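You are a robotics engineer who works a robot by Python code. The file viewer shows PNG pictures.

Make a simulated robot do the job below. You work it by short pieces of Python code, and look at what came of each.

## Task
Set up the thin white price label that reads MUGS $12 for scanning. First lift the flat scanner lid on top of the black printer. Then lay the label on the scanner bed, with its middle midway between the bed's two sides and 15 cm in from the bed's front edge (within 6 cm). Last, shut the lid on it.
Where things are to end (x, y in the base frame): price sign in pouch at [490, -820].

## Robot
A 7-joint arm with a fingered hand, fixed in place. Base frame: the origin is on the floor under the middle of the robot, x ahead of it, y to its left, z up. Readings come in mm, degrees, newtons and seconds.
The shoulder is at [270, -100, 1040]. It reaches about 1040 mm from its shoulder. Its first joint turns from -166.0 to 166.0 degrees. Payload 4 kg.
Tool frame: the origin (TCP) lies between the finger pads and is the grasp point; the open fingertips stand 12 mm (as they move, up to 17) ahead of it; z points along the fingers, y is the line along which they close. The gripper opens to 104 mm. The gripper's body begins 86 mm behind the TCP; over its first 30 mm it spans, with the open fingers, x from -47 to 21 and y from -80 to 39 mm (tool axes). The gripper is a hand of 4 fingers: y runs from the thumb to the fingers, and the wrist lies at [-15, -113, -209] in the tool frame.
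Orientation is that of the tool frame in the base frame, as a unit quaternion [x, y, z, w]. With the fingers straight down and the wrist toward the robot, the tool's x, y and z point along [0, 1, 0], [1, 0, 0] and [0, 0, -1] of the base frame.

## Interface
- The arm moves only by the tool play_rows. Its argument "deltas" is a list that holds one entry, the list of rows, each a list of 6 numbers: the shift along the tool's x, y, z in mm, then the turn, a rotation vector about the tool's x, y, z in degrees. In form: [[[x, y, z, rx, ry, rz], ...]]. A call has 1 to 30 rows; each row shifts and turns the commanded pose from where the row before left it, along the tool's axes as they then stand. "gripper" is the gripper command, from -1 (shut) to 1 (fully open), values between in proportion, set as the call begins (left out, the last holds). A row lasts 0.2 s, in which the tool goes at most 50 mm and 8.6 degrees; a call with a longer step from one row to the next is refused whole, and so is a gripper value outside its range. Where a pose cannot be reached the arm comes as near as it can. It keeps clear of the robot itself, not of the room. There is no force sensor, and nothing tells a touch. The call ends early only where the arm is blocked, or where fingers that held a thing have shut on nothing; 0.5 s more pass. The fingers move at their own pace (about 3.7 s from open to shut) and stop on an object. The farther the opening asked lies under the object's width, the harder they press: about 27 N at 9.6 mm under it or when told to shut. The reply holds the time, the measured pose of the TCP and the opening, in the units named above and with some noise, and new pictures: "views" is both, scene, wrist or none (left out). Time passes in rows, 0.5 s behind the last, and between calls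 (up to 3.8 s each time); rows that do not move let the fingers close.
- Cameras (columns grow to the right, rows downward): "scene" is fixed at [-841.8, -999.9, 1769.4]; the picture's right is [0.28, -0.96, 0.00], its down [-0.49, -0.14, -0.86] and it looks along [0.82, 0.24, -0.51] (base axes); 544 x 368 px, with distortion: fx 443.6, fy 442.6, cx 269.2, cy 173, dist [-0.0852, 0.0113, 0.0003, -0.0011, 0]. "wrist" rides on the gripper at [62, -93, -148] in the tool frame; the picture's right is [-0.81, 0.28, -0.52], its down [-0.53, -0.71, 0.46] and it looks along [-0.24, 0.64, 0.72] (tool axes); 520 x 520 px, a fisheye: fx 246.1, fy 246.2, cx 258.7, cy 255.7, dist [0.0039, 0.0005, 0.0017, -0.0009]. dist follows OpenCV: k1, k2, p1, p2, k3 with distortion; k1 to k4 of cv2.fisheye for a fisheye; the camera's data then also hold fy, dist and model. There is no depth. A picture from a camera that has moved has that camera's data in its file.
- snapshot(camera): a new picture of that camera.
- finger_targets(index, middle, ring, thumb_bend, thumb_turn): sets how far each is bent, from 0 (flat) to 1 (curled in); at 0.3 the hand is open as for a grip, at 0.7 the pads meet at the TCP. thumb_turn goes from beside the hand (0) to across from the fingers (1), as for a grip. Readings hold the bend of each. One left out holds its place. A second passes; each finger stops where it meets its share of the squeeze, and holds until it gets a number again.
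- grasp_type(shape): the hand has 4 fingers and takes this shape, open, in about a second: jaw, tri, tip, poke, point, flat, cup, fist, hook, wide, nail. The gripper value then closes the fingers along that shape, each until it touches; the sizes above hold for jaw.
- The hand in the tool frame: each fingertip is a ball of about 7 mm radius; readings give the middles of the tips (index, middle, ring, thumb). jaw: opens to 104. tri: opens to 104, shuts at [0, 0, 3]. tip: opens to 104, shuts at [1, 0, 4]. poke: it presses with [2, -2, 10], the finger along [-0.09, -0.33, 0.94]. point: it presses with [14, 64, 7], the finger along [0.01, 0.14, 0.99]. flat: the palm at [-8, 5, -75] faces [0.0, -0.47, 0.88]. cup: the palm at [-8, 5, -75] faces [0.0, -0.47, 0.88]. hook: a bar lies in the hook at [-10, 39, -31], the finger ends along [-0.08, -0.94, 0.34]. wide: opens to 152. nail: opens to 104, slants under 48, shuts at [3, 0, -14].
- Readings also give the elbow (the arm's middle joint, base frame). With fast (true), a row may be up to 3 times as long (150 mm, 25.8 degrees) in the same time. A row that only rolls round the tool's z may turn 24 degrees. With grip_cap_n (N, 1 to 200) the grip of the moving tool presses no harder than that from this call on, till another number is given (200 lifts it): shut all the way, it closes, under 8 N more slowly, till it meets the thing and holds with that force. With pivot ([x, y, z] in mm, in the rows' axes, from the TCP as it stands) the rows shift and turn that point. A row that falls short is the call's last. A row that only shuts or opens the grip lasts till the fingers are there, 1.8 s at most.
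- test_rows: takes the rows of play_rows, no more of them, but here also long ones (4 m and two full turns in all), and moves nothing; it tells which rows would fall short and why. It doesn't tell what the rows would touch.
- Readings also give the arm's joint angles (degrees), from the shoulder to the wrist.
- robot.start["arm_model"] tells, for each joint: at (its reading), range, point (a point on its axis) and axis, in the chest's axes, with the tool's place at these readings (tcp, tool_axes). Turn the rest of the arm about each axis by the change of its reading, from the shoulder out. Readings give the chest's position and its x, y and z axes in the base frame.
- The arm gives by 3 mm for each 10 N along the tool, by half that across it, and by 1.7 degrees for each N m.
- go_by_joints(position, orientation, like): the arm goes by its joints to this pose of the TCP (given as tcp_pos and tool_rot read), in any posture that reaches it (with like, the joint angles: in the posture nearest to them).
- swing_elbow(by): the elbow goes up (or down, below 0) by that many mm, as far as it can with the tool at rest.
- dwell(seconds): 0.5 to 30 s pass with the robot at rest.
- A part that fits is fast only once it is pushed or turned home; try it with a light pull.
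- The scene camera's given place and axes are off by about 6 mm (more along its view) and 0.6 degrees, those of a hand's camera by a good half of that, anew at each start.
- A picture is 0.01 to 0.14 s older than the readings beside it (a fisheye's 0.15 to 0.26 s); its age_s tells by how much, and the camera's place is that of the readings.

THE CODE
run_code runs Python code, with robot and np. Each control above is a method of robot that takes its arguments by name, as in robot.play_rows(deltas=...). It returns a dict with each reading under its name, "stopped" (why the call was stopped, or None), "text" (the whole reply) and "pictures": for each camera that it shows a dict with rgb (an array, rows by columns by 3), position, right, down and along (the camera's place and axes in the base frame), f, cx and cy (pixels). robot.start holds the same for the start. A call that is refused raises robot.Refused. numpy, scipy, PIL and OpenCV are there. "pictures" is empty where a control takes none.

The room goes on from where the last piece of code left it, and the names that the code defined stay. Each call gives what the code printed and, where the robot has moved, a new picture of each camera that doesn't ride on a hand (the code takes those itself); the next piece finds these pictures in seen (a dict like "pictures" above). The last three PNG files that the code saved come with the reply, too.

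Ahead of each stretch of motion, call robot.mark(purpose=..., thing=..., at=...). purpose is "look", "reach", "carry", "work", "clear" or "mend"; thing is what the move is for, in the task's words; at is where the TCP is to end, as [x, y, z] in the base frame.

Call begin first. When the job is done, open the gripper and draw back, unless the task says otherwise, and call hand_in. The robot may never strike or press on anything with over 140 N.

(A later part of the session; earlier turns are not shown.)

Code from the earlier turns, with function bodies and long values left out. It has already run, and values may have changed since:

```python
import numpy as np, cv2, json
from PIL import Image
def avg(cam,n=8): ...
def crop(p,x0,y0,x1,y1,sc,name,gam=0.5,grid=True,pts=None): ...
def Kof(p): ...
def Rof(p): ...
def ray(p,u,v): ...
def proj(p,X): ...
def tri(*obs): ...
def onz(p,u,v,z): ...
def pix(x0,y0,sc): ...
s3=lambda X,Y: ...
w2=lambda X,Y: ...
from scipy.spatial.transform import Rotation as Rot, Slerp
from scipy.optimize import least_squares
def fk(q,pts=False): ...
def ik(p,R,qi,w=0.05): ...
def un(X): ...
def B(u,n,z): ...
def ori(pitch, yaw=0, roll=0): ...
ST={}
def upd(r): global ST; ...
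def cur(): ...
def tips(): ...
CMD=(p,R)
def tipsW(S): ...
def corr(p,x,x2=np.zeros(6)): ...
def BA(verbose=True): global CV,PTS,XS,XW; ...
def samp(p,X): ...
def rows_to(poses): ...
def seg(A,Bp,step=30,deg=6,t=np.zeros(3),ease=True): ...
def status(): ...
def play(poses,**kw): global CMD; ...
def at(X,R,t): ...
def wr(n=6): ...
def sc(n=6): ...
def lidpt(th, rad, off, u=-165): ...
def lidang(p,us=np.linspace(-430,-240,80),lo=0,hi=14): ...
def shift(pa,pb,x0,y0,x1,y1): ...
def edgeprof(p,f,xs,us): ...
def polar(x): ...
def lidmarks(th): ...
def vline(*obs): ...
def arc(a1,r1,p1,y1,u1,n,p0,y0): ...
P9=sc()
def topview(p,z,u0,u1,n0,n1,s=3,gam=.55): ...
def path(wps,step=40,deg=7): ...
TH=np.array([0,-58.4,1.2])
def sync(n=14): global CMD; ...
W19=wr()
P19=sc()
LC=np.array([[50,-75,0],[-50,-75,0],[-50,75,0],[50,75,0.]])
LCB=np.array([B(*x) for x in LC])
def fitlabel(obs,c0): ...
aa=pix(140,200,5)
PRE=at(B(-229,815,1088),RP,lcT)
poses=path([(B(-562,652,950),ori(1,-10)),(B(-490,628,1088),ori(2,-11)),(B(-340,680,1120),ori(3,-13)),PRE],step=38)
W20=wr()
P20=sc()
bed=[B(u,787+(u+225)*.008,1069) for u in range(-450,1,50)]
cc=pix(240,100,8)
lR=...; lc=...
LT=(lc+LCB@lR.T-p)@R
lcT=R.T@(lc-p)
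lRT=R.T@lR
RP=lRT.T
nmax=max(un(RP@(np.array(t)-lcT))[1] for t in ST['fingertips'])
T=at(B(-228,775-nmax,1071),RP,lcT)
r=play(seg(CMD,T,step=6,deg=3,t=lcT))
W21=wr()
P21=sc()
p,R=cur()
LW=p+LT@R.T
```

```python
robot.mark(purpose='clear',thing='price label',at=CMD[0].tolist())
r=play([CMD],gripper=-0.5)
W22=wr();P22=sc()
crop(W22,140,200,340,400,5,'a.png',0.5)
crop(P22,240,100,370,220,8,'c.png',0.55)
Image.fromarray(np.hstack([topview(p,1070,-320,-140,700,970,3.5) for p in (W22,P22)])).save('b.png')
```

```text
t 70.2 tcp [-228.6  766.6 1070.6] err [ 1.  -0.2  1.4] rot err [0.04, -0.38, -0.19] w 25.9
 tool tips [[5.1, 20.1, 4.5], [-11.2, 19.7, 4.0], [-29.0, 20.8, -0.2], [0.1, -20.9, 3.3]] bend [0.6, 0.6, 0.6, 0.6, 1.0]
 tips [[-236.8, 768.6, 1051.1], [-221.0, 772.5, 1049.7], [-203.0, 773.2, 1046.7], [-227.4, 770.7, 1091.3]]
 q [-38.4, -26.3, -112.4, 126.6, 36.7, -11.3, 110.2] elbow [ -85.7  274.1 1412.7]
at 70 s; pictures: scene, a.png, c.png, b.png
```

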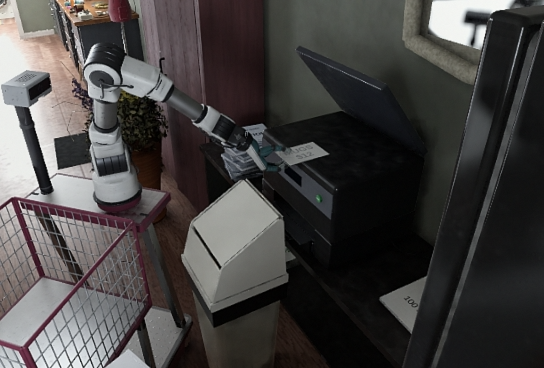

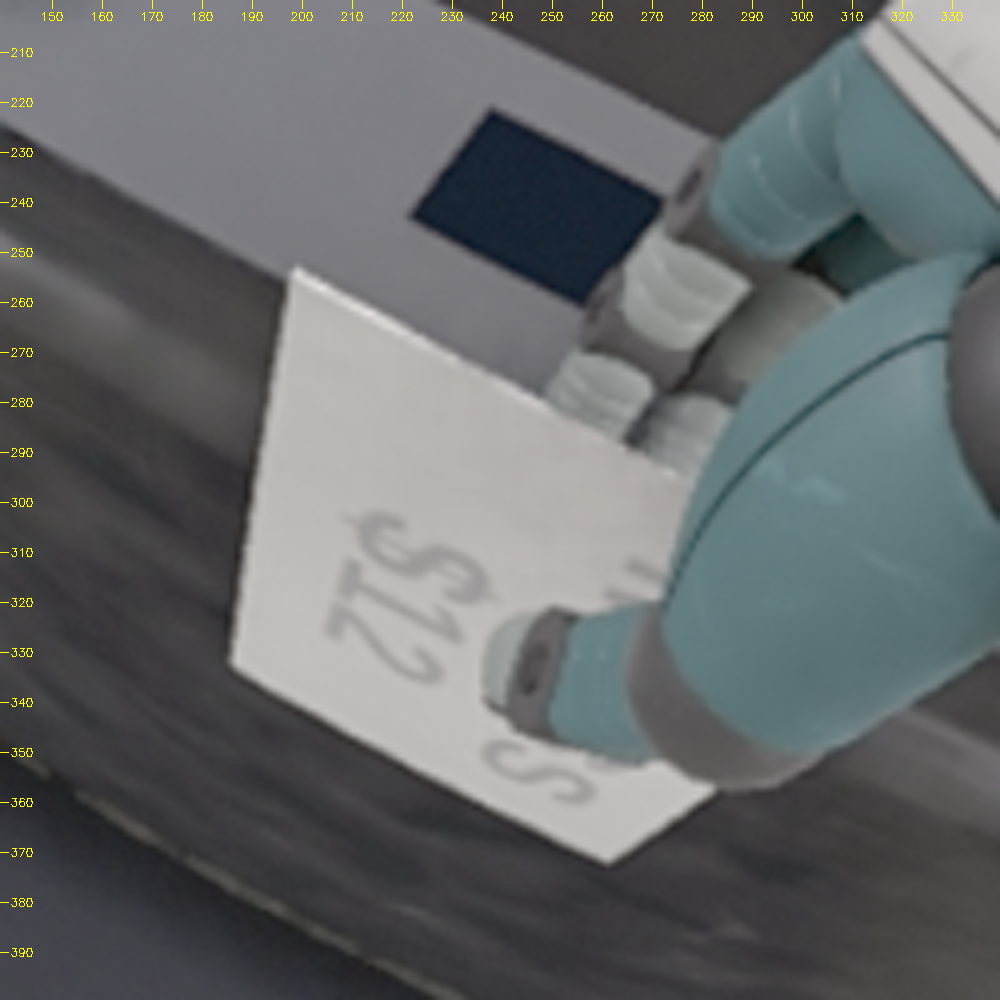

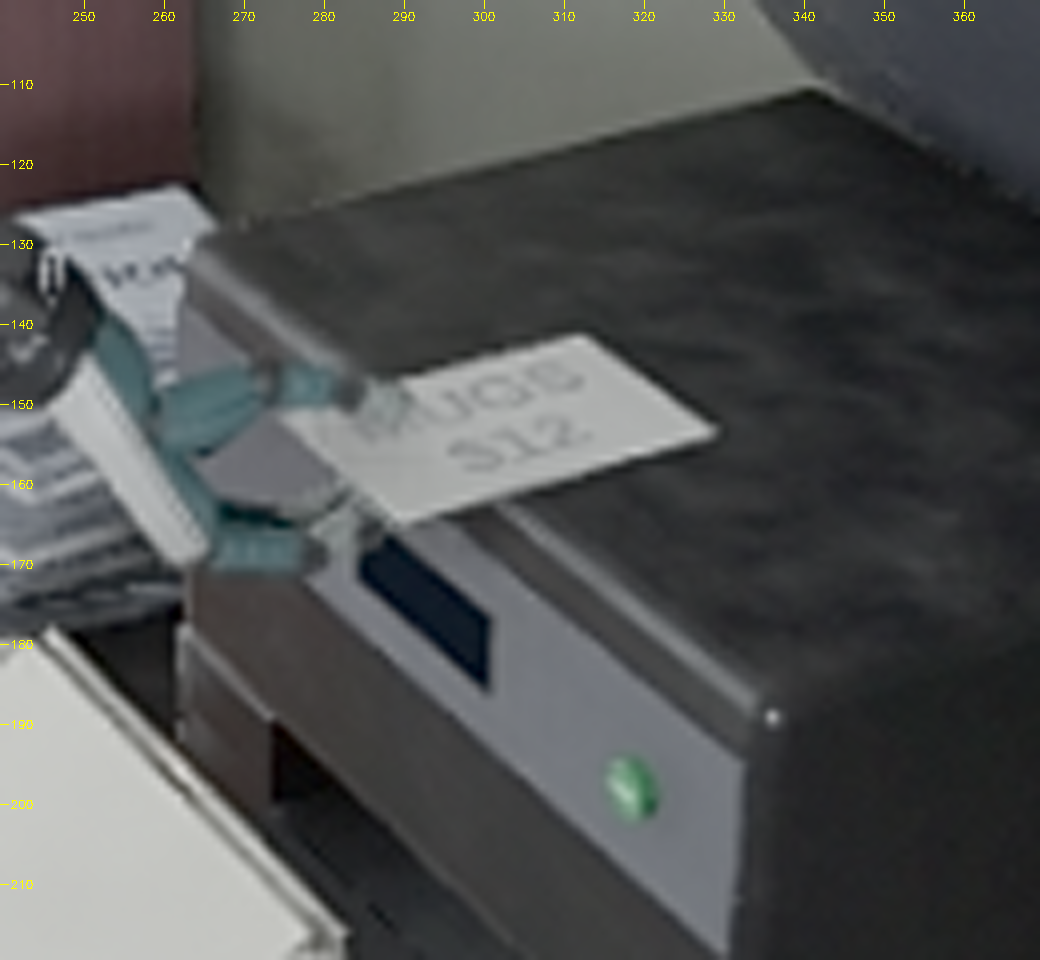

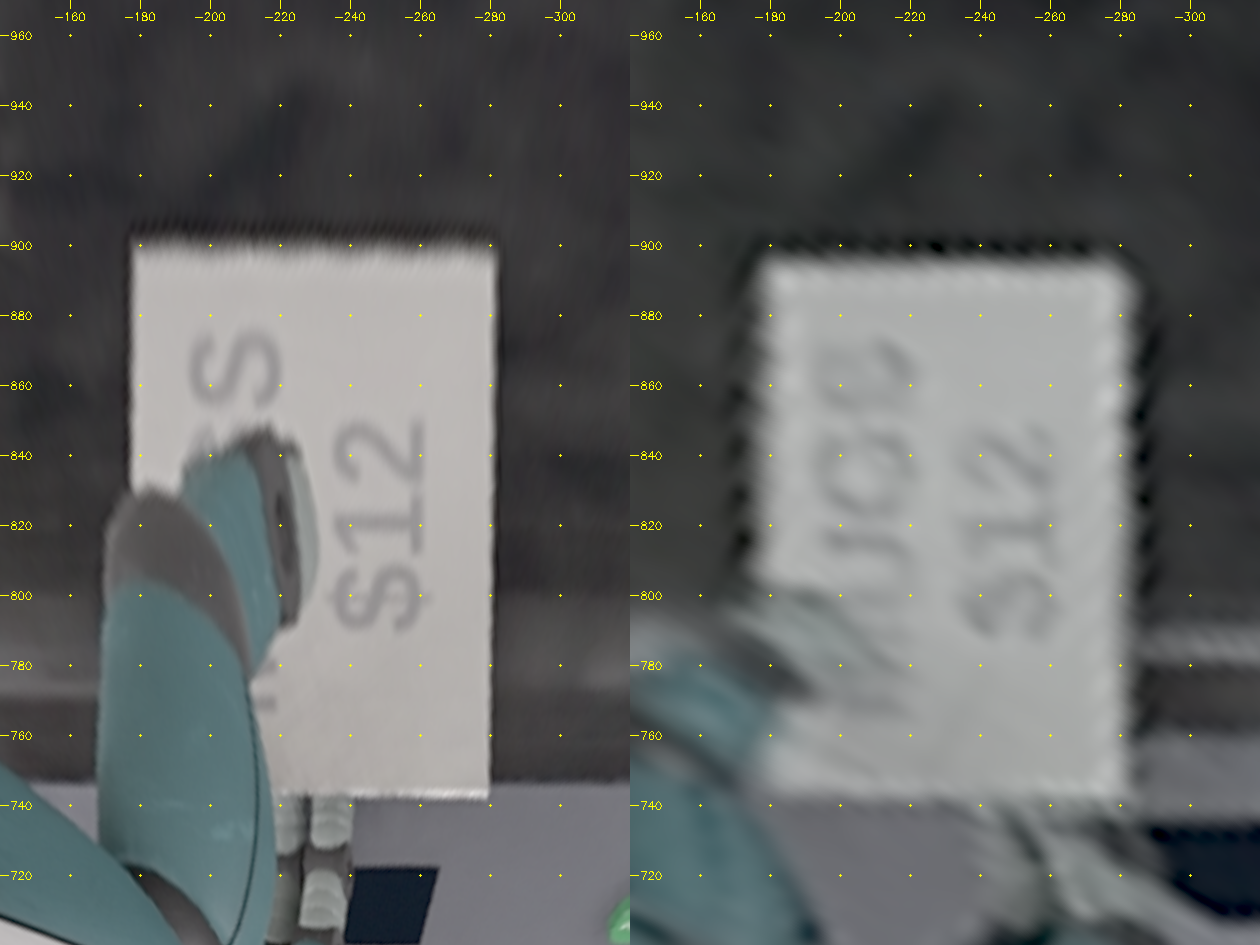

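```python
FM=np.array([-11.3,58.8,3.6]);RS=ori(31,-6)
H=at(B(-229,812,1094),RS,FM);T=at(B(-229,814,1076),RS,FM)
poses=path([(B(-232,722,1069),ori(5,-12)),(B(-236,712,1112),ori(15,-9)),(B(-238,765,1156),ori(27,-7)),H],step=20,deg=5)+seg(H,T,step=6,t=FM)
for T_ in poses: print(un(T_[0]),un(T_[0]+T_[1]@FM),un(T_[0]+T_[1]@np.array([-11,20,4])))
print(robot.test_rows(deltas=[rows_to(poses+[at(B(-229,926,1074),RS,FM)])])['text'][:150])
q,e=ik(*at(B(-229,926,1074),RS,FM),ST['joint angles']);print(q,[un(x) for x in fk(q,True)[2][3:]])
```

```text
[-230.   756.2 1066.8] [-224.3  760.  1007.2] [-221.9  762.1 1045.9]
[-230.5  743.2 1064.7] [-222.6  746.5 1005.3] [-221.5  748.8 1044.1]
[-231.3  729.5 1065.4] [-221.1  731.7 1006.4] [-221.5  734.6 1045.1]
[-232.6  718.  1073.1] [-220.6  717.7 1014.3] [-222.   722.  1052.8]
[-234.2  711.4 1089.3] [-221.5  706.9 1030.9] [-223.3  713.8 1069. ]
[-235.9  711.5 1109.8] [-222.9  702.2 1052. ] [-224.8  712.1 1089.5]
[-236.9  719.4 1128.4] [-223.6  705.6 1071.5] [-225.7  718.4 1108.1]
[-237.3  733.7 1142.6] [-223.8  716.1 1086.9] [-226.   731.2 1122.6]
[-237.6  751.5 1152.2] [-223.8  731.1 1097.5] [-226.1  747.9 1132.4]
[-238.2  770.1 1156.8] [-224.1  747.6 1103. ] [-226.6  765.7 1137.2]
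[-239.1  787.5 1157.4] [-224.9  763.7 1104.2] [-227.4  782.6 1138. ]
[-240.2  803.3 1155.4] [-225.9  778.7 1102.6] [-228.5  798.1 1136.1]
[-241.3  817.2 1152.2] [-227.1  792.  1099.7] [-229.6  811.8 1133. ]
[-242.3  828.9 1149. ] [-228.2  803.3 1096.6] [-230.6  823.3 1129.7]
[-243.1  837.9 1146.3] [-229.  812. 1094.] [-231.4  832.2 1127.1]
[-243.1  838.3 1142.6] [-229.   812.4 1090.3] [-231.4  832.6 1123.4]
[-243.1  838.9 1137.3] [-229.  813. 1085.] [-231.4  833.2 1118.1]
[-243.1  839.5 1131.9] [-229.   813.6 1079.7] [-231.4  833.8 1112.7]
[-243.1  839.9 1128.3] [-229.  814. 1076.] [-231.4  834.2 1109.1]
every row is in reach
fingertips at the last pose, as now bent (base frame): [[491.0, -842.0, 1107.0], [505.0, -831.0, 1107.0], [515.0, -817.0, 1108.0
[ -87.2  -39.3 -147.    63.9  -15.1   60.7  166.1] [array([ -83.9,  475.4, 1346. ]), array([-136. ,  589.1, 1366.8]), array([-215.3,  829.7, 1331.9]), array([-217.9,  855.8, 1267. ])]
at 70 s; pictures: scene
```

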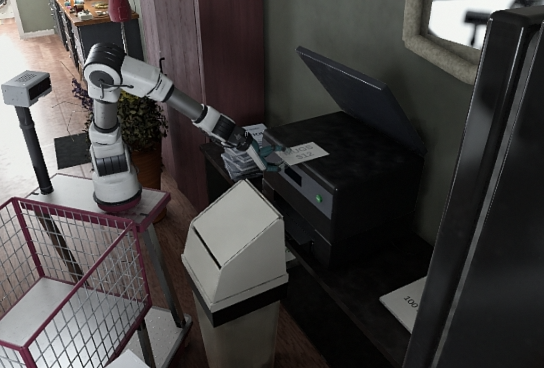

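```python
robot.mark(purpose='reach',thing='price label',at=T[0].tolist())
r=play(poses,gripper=1);print([l for l in r['text'].split('\n') if 'reach' in l])
W23=wr();P23=sc()
crop(P23,170,20,430,240,4,'c.png',0.55)
Image.fromarray(np.hstack([topview(p,1072,-320,-140,700,970,3.5) for p in (W23,P23)])).save('b.png')
```

```text
t 74.4 tcp [-242.7  835.9 1130. ] err [ 0.4 -3.9  1.7] rot err [0.13, -0.01, 0.05] w 96.4
 tool tips [[6.2, 56.2, 4.6], [-10.8, 56.8, 3.7], [-28.1, 59.1, 0.7], [-0.3, -59.1, 2.2]] bend [0.32, 0.31, 0.3, 0.34, 0.97]
 tips [[-246.2, 810.5, 1079.4], [-229.2, 811.3, 1079.4], [-211.6, 809.3, 1078.9], [-245.8, 868.0, 1179.6]]
 q [-67.4, -27.3, -135.2, 86.8, -12.7, 52.7, 162.2] elbow [ -70.9  372.2 1404.1]
[]
at 76 s; pictures: scene, c.png, b.png
```

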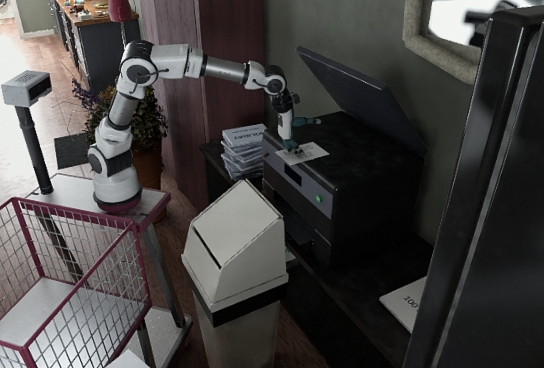

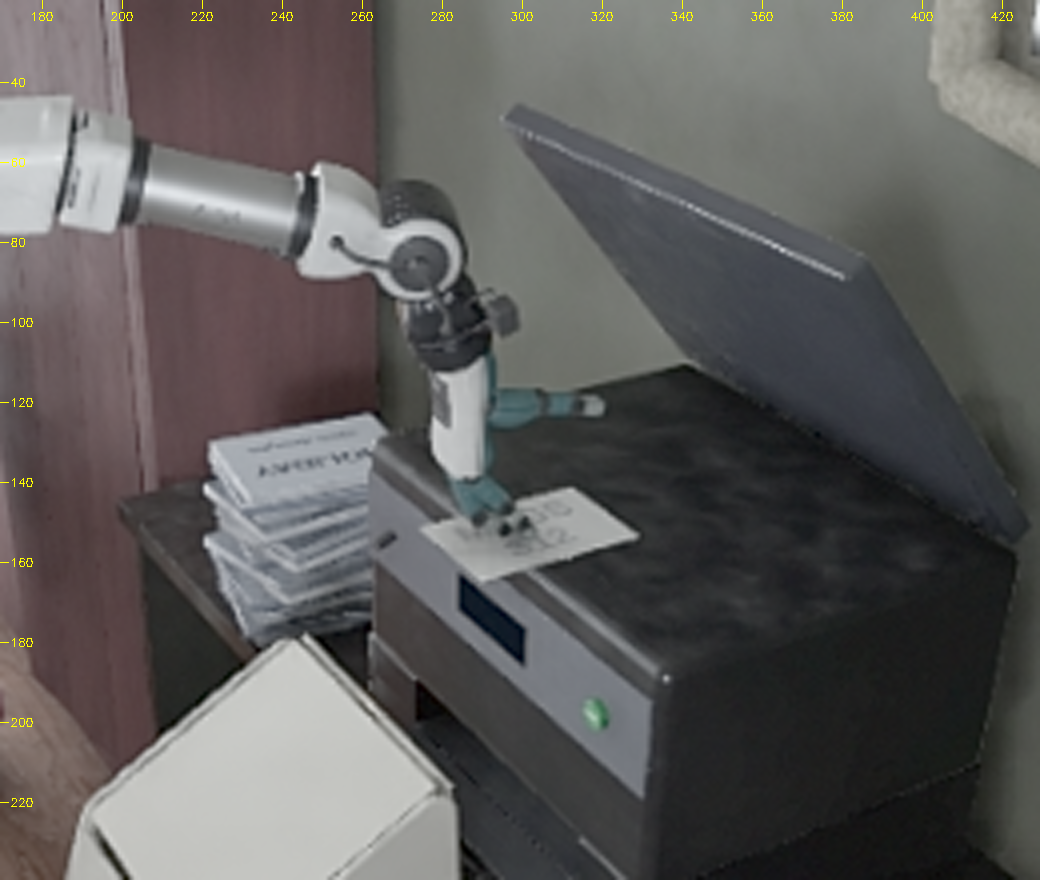

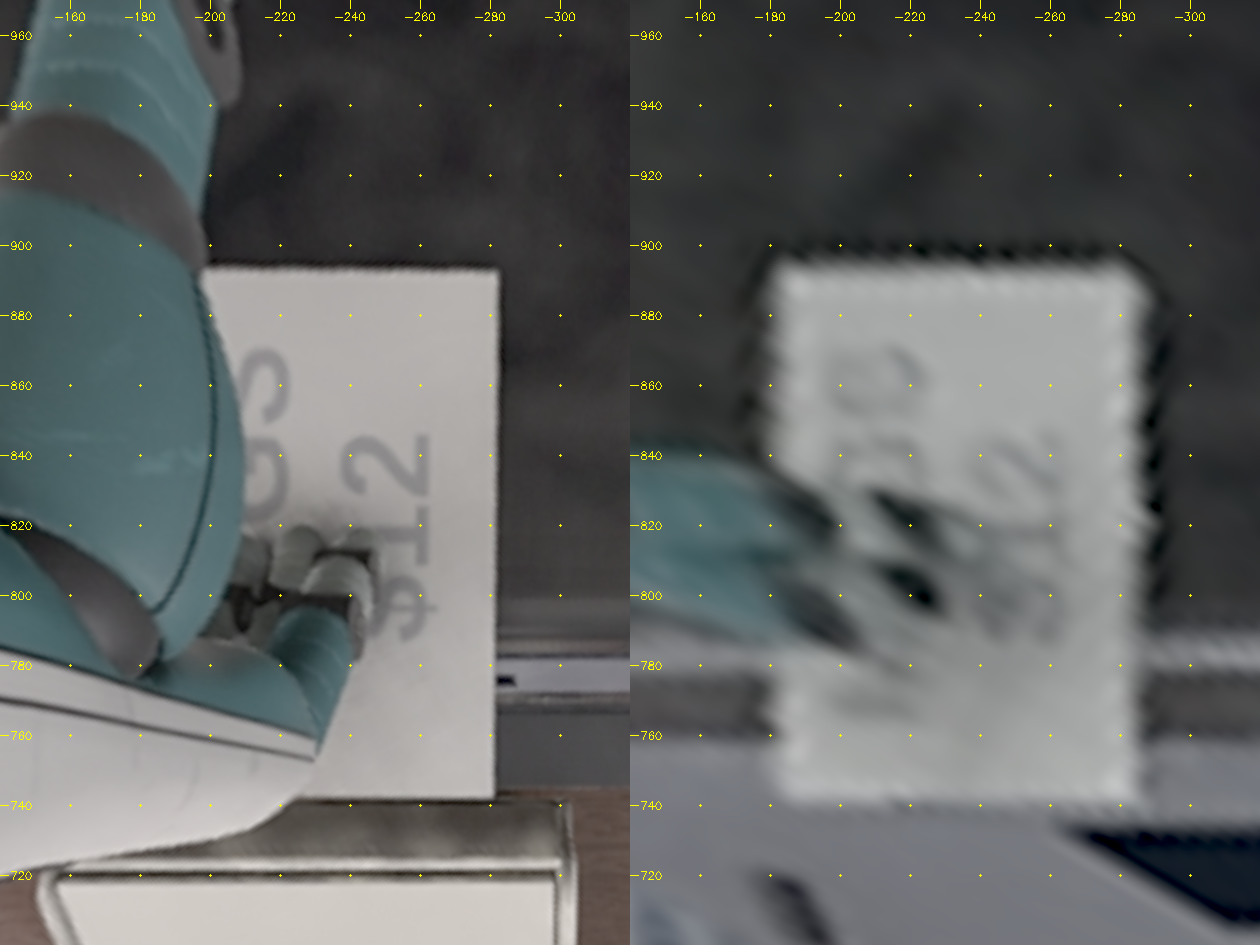

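```python
T0=at(B(-229,816,1073),RS,FM);T=at(B(-228,929,1073),ori(29,-6),FM)
poses=[T0]+seg(T0,T,step=11,t=FM)
print(robot.test_rows(deltas=[rows_to(poses)])['text'][:60])
robot.mark(purpose='carry',thing='price label',at=T[0].tolist())
r=play(poses);print([l for l in r['text'].split('\n') if 'reach' in l])
W24=wr();P24=sc()
crop(P24,170,20,430,240,4,'c.png',0.55)
Image.fromarray(np.hstack([topview(p,1072,-320,-140,760,1040,3.5) for p in (W24,P24)])).save('b.png')
```

```text
every row is in reach
fingertips at the last pose, as now be
t 81.0 tcp [-240.4  948.9 1131. ] err [ 1.5 -4.1  4.8] rot err [-0.57, -0.2, -0.1] w 96.9
 tool tips [[5.4, 57.3, 2.3], [-11.2, 58.1, 4.6], [-27.7, 60.1, -0.3], [-0.3, -59.1, 2.2]] bend [0.31, 0.3, 0.3, 0.34, 0.97]
 tips [[-243.1, 922.3, 1080.0], [-226.8, 925.5, 1078.2], [-209.8, 922.0, 1078.9], [-243.3, 979.9, 1181.3]]
 q [-81.8, -40.6, -136.8, 65.5, -22.6, 60.1, 170.2] elbow [-103.7  464.1 1345.8]
[]
at 82 s; pictures: scene, c.png, b.png
```

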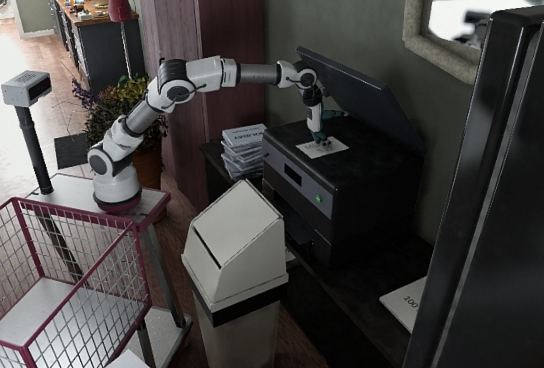

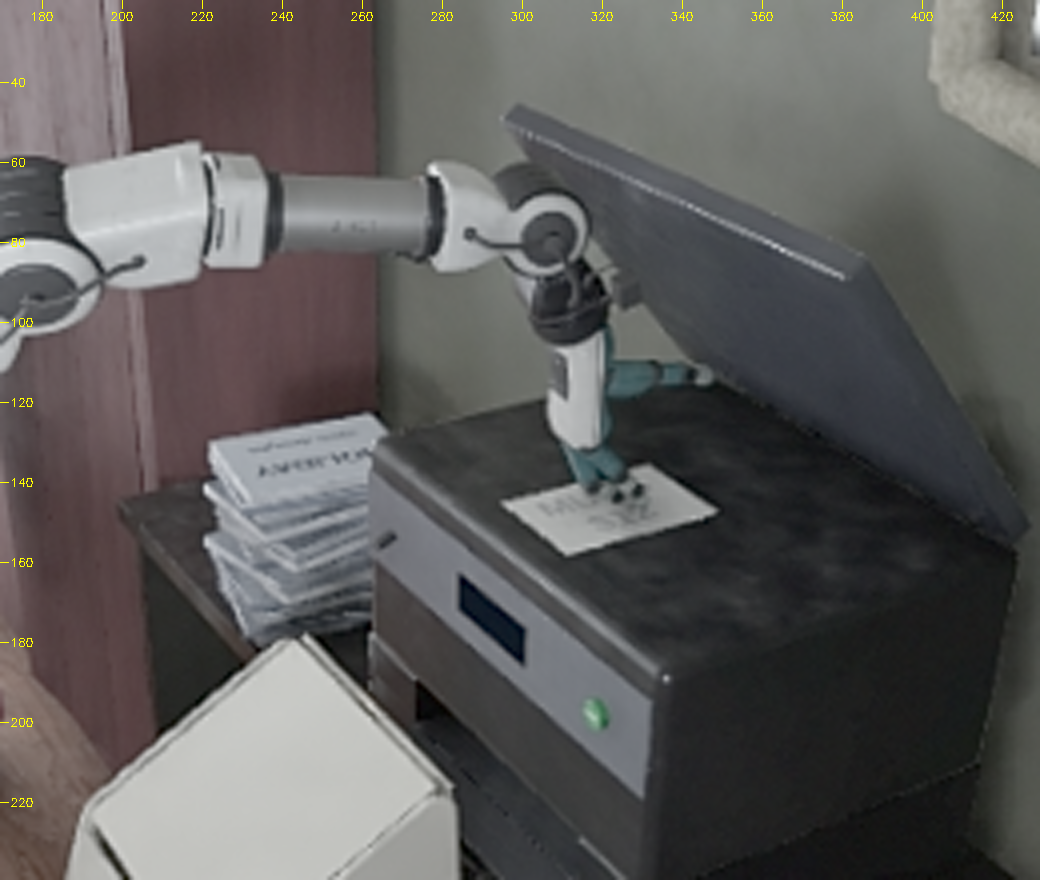

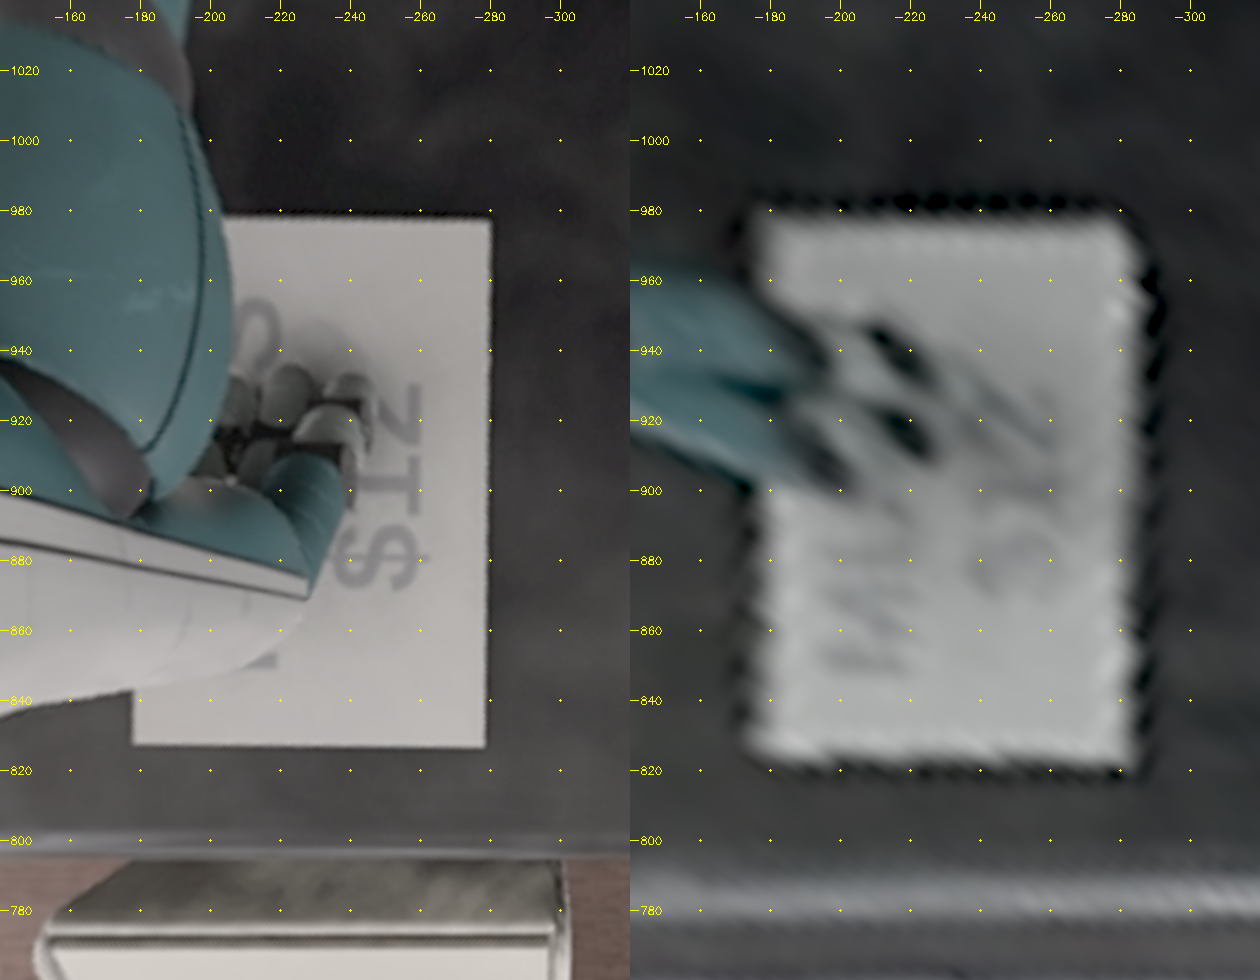

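```python
T=at(B(-228,964,1072.5),ori(26.5,-6),FM)
poses=seg(CMD,T,step=6,t=FM)
print(robot.test_rows(deltas=[rows_to(poses)])['text'][:60])
q,e=ik(*T,ST['joint angles']);print(q,[un(x) for x in fk(q,True)[2][5:]])
robot.mark(purpose='carry',thing='price label',at=T[0].tolist())
r=play(poses);print([l for l in r['text'].split('\n') if 'reach' in l])
W25=wr();P25=sc()
crop(P25,170,20,430,240,4,'c.png',0.55)
Image.fromarray(np.hstack([topview(p,1072,-320,-140,760,1040,3.5) for p in (W25,P25)])).save('b.png')
```

```text
every row is in reach
fingertips at the last pose, as now be
[ -85.1  -44.  -137.7   60.8  -24.    58.2  171. ] [array([-212.2,  848.1, 1322.4]), array([-215.4,  879.2, 1259.7])]
t 84.7 tcp [-241.9  983.2 1132.1] err [-0.3 -2.5  5.4] rot err [-0.7, -0.09, -0.11] w 96.0
 tool tips [[5.4, 57.3, 2.3], [-10.8, 59.5, 3.8], [-27.7, 60.1, -0.3], [-0.3, -59.1, 2.2]] bend [0.31, 0.3, 0.3, 0.34, 0.97]
 tips [[-244.9, 958.7, 1080.1], [-228.8, 960.6, 1077.4], [-211.6, 958.5, 1078.8], [-244.5, 1012.1, 1183.7]]
 q [-85.2, -44.0, -137.4, 59.7, -24.2, 59.9, 170.7] elbow [-103.7  487.1 1324.6]
[]
at 86 s; pictures: scene, c.png, b.png
```

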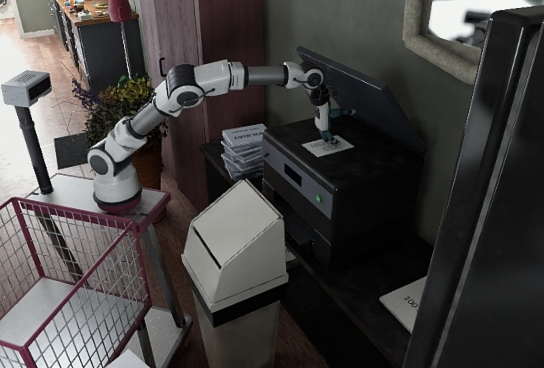

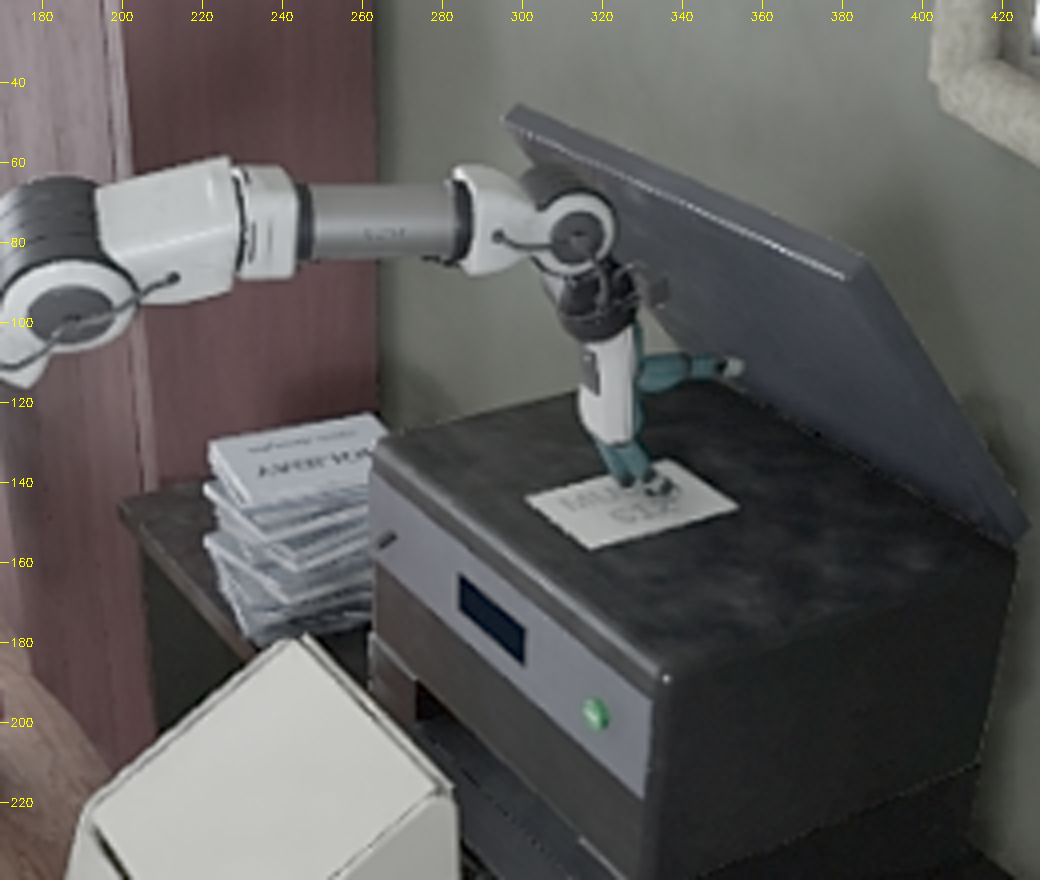

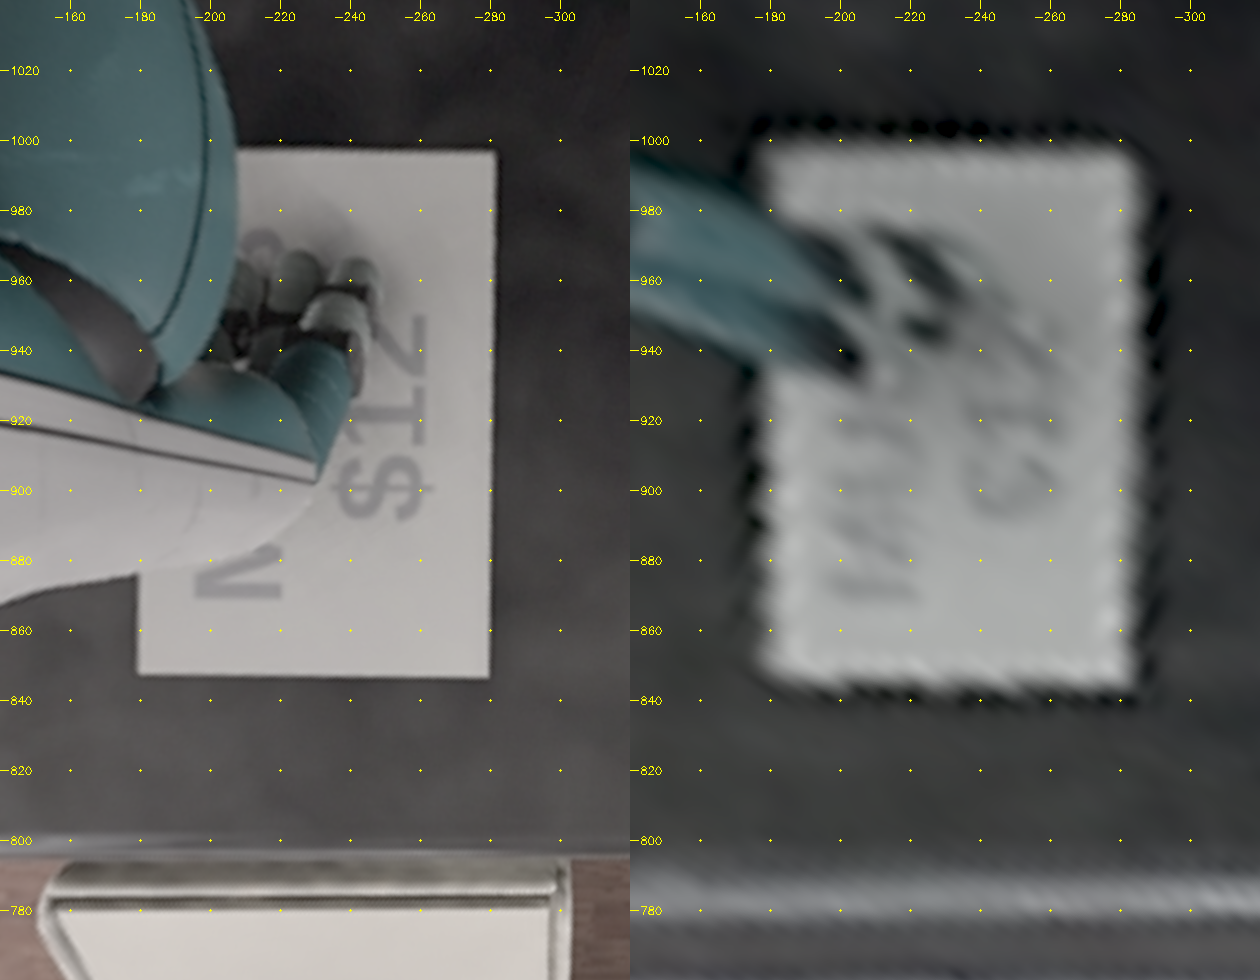

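```python
G=(lidpt(50.3,321,15,-190),ori(22,-8));print(un(G[0]))
up=(CMD[0]+B(0,-2,17),CMD[1])
first=seg(CMD,up,step=9,ease=False);keep=CMD;CMD=up
poses=first+path([(B(-235,905,1185),ori(24,-7)),(B(-212,852,1262),ori(22,-8)),(B(-196,880,1322),ori(22,-8)),G],step=26)
CMD=keep
for T_ in poses: print(un(T_[0]),un(T_[0]+T_[1]@TH),polar(un(T_[0]+T_[1]@TH)))
t=robot.test_rows(deltas=[rows_to(poses)])['text'];print(t[:200])
if t.startswith('every row'):
    robot.mark(purpose='reach',thing='scanner lid',at=G[0].tolist())
    r=play(poses);print([l for l in r['text'].split('\n') if 'reach' in l])
    W26=wr();P26=sc()
    crop(P26,170,0,440,240,4,'c.png',0.55)
    crop(W26,0,0,520,520,2,'a.png',0.6,pts=proj(W26,lidmarks(50.3)))
    Image.fromarray(np.hstack([topview(p,1072,-470,20,760,1160,1.4) for p in (W26,P26)])).save('b.png')
```

```text
[-190.   952.5 1326.6]
[-241.6  984.7 1135.2] [-244.5 1011.7 1187. ] (41.05, 178.1)
[-241.6  983.7 1143.7] [-244.5 1010.7 1195.5] (42.84, 184.5)
[-241.3  973.6 1148.2] [-244.1 1000.3 1200.1] (41.75, 195.4)
[-240.7  960.7 1154. ] [-243.6  987.1 1206. ] (40.56, 209.2)
[-239.8  945.7 1161.1] [-242.7  971.6 1213.4] (39.43, 225.8)
[-238.4  928.9 1170. ] [-241.3  954.3 1222.5] (38.51, 244.9)
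[-236.   911.  1180.9] [-239.   935.8 1233.7] (37.91, 266.4)
[-232.4  892.5 1194.5] [-235.4  916.8 1247.5] (37.76, 289.9)
[-227.4  875.2 1211. ] [-230.5  898.9 1264.2] (38.17, 314.3)
[-221.3  861.2 1230.2] [-224.5  884.4 1283.7] (39.25, 337.8)
[-214.8  853.1 1252. ] [-218.   876.  1305.7] (41.12, 358.4)
[-208.3  852.9 1275.8] [-211.5  875.6 1329.5] (43.82, 374.8)
[-202.4  860.2 1298.7] [-205.6  882.9 1352.4] (47.03, 386.0)
[-197.6  873.2 1316.6] [-200.8  895.9 1370.3] (50.22, 390.8)
[-194.3  889.7 1326.7] [-197.5  912.5 1380.4] (53.05, 388.5)
[-192.4  907.5 1330.2] [-195.6  930.3 1383.9] (55.5, 380.8)
[-191.2  924.8 1330. ] [-194.4  947.6 1383.6] (57.69, 371.1)
[-190.5  940.2 1328.3] [-193.7  962.9 1382. ] (59.6, 361.7)
[-190.   952.5 1326.6] [-193.2  975.3 1380.3] (61.18, 354.1)
every row is in reach
fingertips at the last pose, as now bent (base frame): [[522.0, -794.0, 1272.0], [536.0, -786.0, 1271.0], [547.0, -771.0, 1271.0], [552.0, -825.0, 1381.0]]
t 92.3 tcp [-189.3  951.3 1325.6] err [ 0.7 -1.2 -1. ] rot err [0.05, -0.29, -0.11] w 95.8
 tool tips [[5.4, 57.3, 2.3], [-10.9, 59.9, 3.8], [-27.7, 60.1, -0.3], [-0.3, -59.1, 2.2]] bend [0.32, 0.3, 0.3, 0.35, 0.97]
 tips [[-192.1, 931.4, 1271.6], [-176.0, 934.0, 1268.6], [-158.8, 932.4, 1270.0], [-192.2, 975.2, 1379.6]]
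 q [-89.6, -33.5, -138.5, 47.0, -18.3, 74.5, 172.6] elbow [ -43.8  462.4 1378.9]
[]
at 94 s; pictures: scene, c.png, a.png, b.png
```

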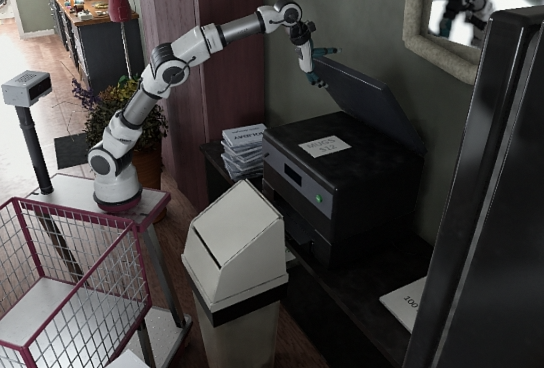

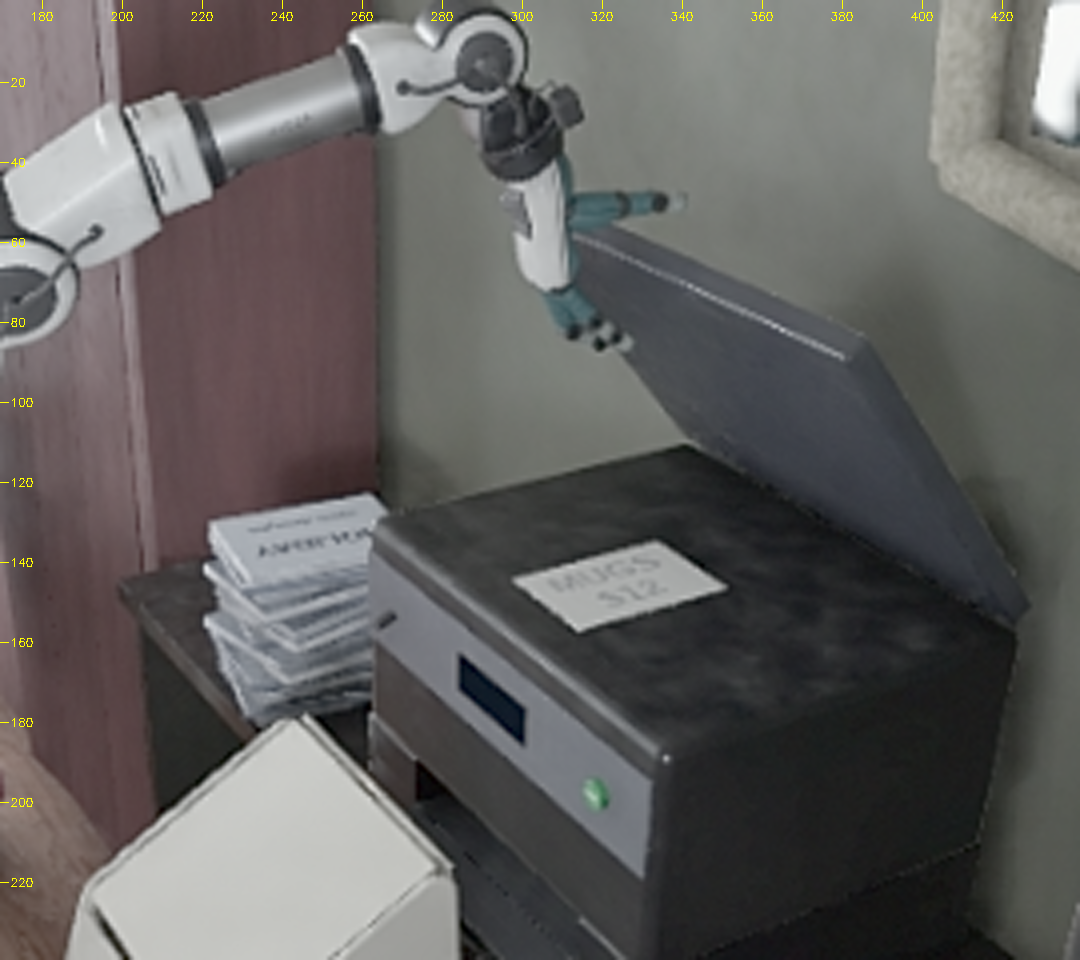

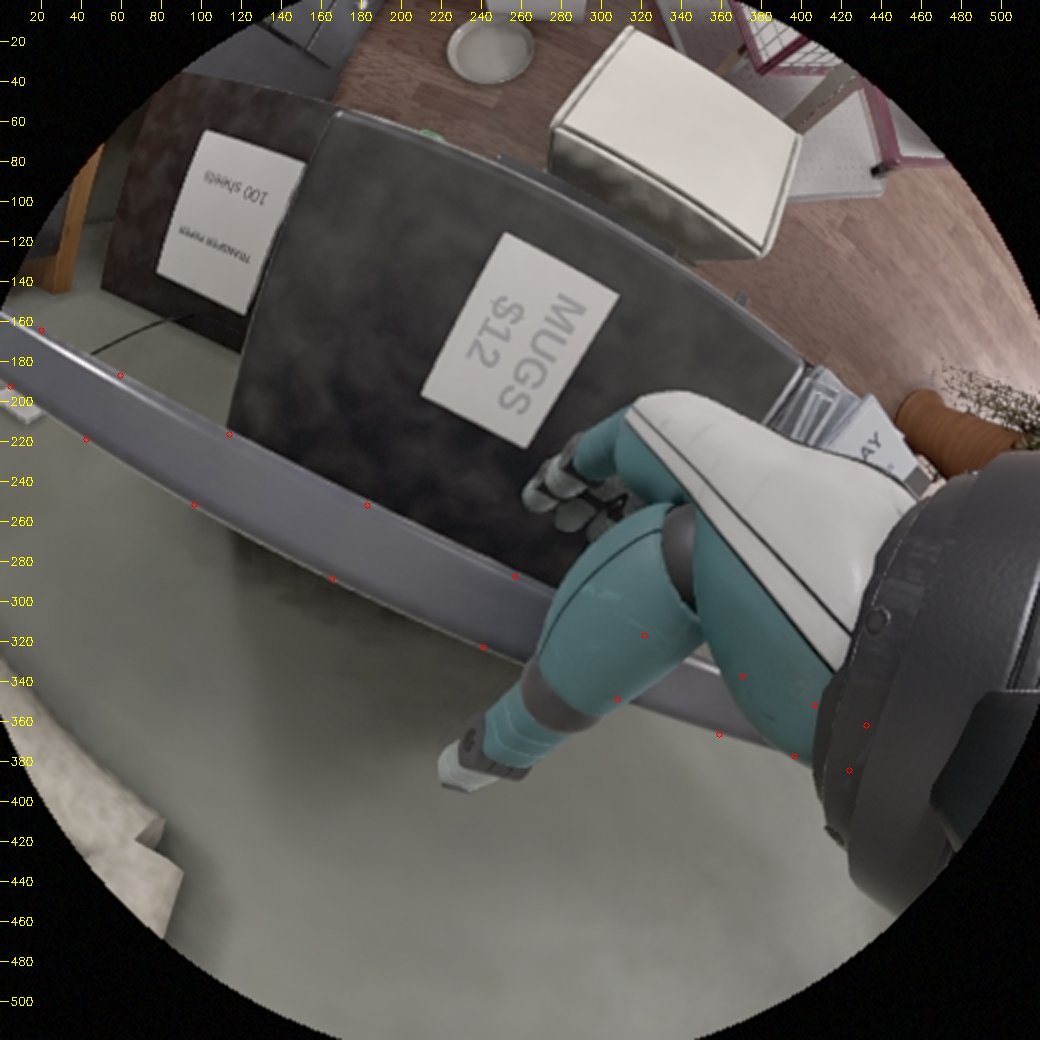

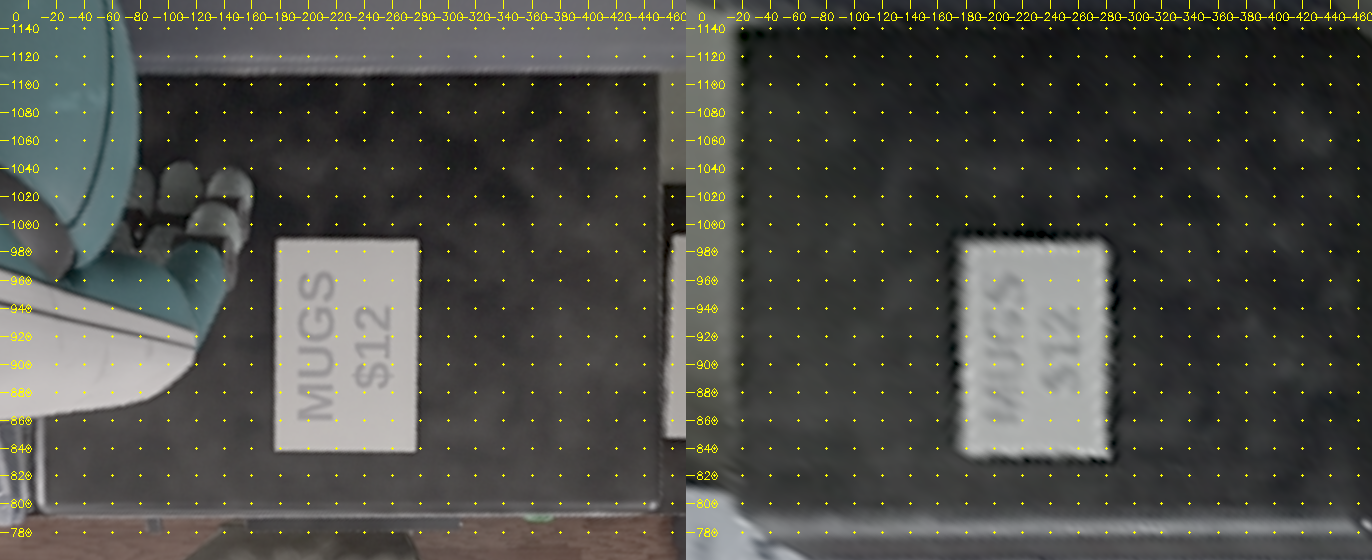

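```python
n=18;ss=np.linspace(0,1,n+1)[1:];ss=.25*ss+.75*(3*ss**2-2*ss**3)
poses=[(lidpt(50.3+(10-50.3)*s,321+6*s,15,-190),ori(22,-8),) for s in ss]
t=robot.test_rows(deltas=[rows_to(poses)])['text'];print(t[:200])
if t.startswith('every row'):
    robot.mark(purpose='work',thing='scanner lid',at=poses[-1][0].tolist())
    r=play(poses,gripper=-0.05);print([l for l in r['text'].split('\n') if 'reach' in l]);print([polar(t) for t in tips()])
    W27=wr();P27=sc()
    crop(P27,200,40,440,240,5,'c.png',0.55,pts=proj(P27,lidmarks(12)))
    crop(W27,0,0,520,520,2,'a.png',0.6,pts=proj(W27,lidmarks(12)))
```

```text
every row is in reach
fingertips at the last pose, as now bent (base frame): [[433.0, -706.0, 1087.0], [446.0, -696.0, 1085.0], [458.0, -682.0, 1086.0], [463.0, -736.0, 1196.0]]
t 99.7 tcp [-191.6  825.4 1141.9] err [-1.6 -1.2  0.3] rot err [0.11, -0.17, -0.19] w 49.1
 tool tips [[5.7, 31.9, 3.6], [-11.1, 32.4, 3.9], [-27.8, 32.5, -0.1], [0.0, -32.1, 2.6]] bend [0.51, 0.51, 0.51, 0.51, 1.0]
 tips [[-196.1, 816.2, 1111.0], [-179.5, 818.5, 1110.4], [-162.4, 817.1, 1111.7], [-193.4, 839.7, 1170.7]]
 q [-61.4, -18.5, -130.3, 100.8, -5.3, 37.4, 162.0] elbow [ -23.6  337.  1431.7]
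[]
[(7.08, 332.4), (7.03, 330.0), (7.23, 331.6), (18.2, 322.5)]
at 100 s; pictures: scene, c.png, a.png
```

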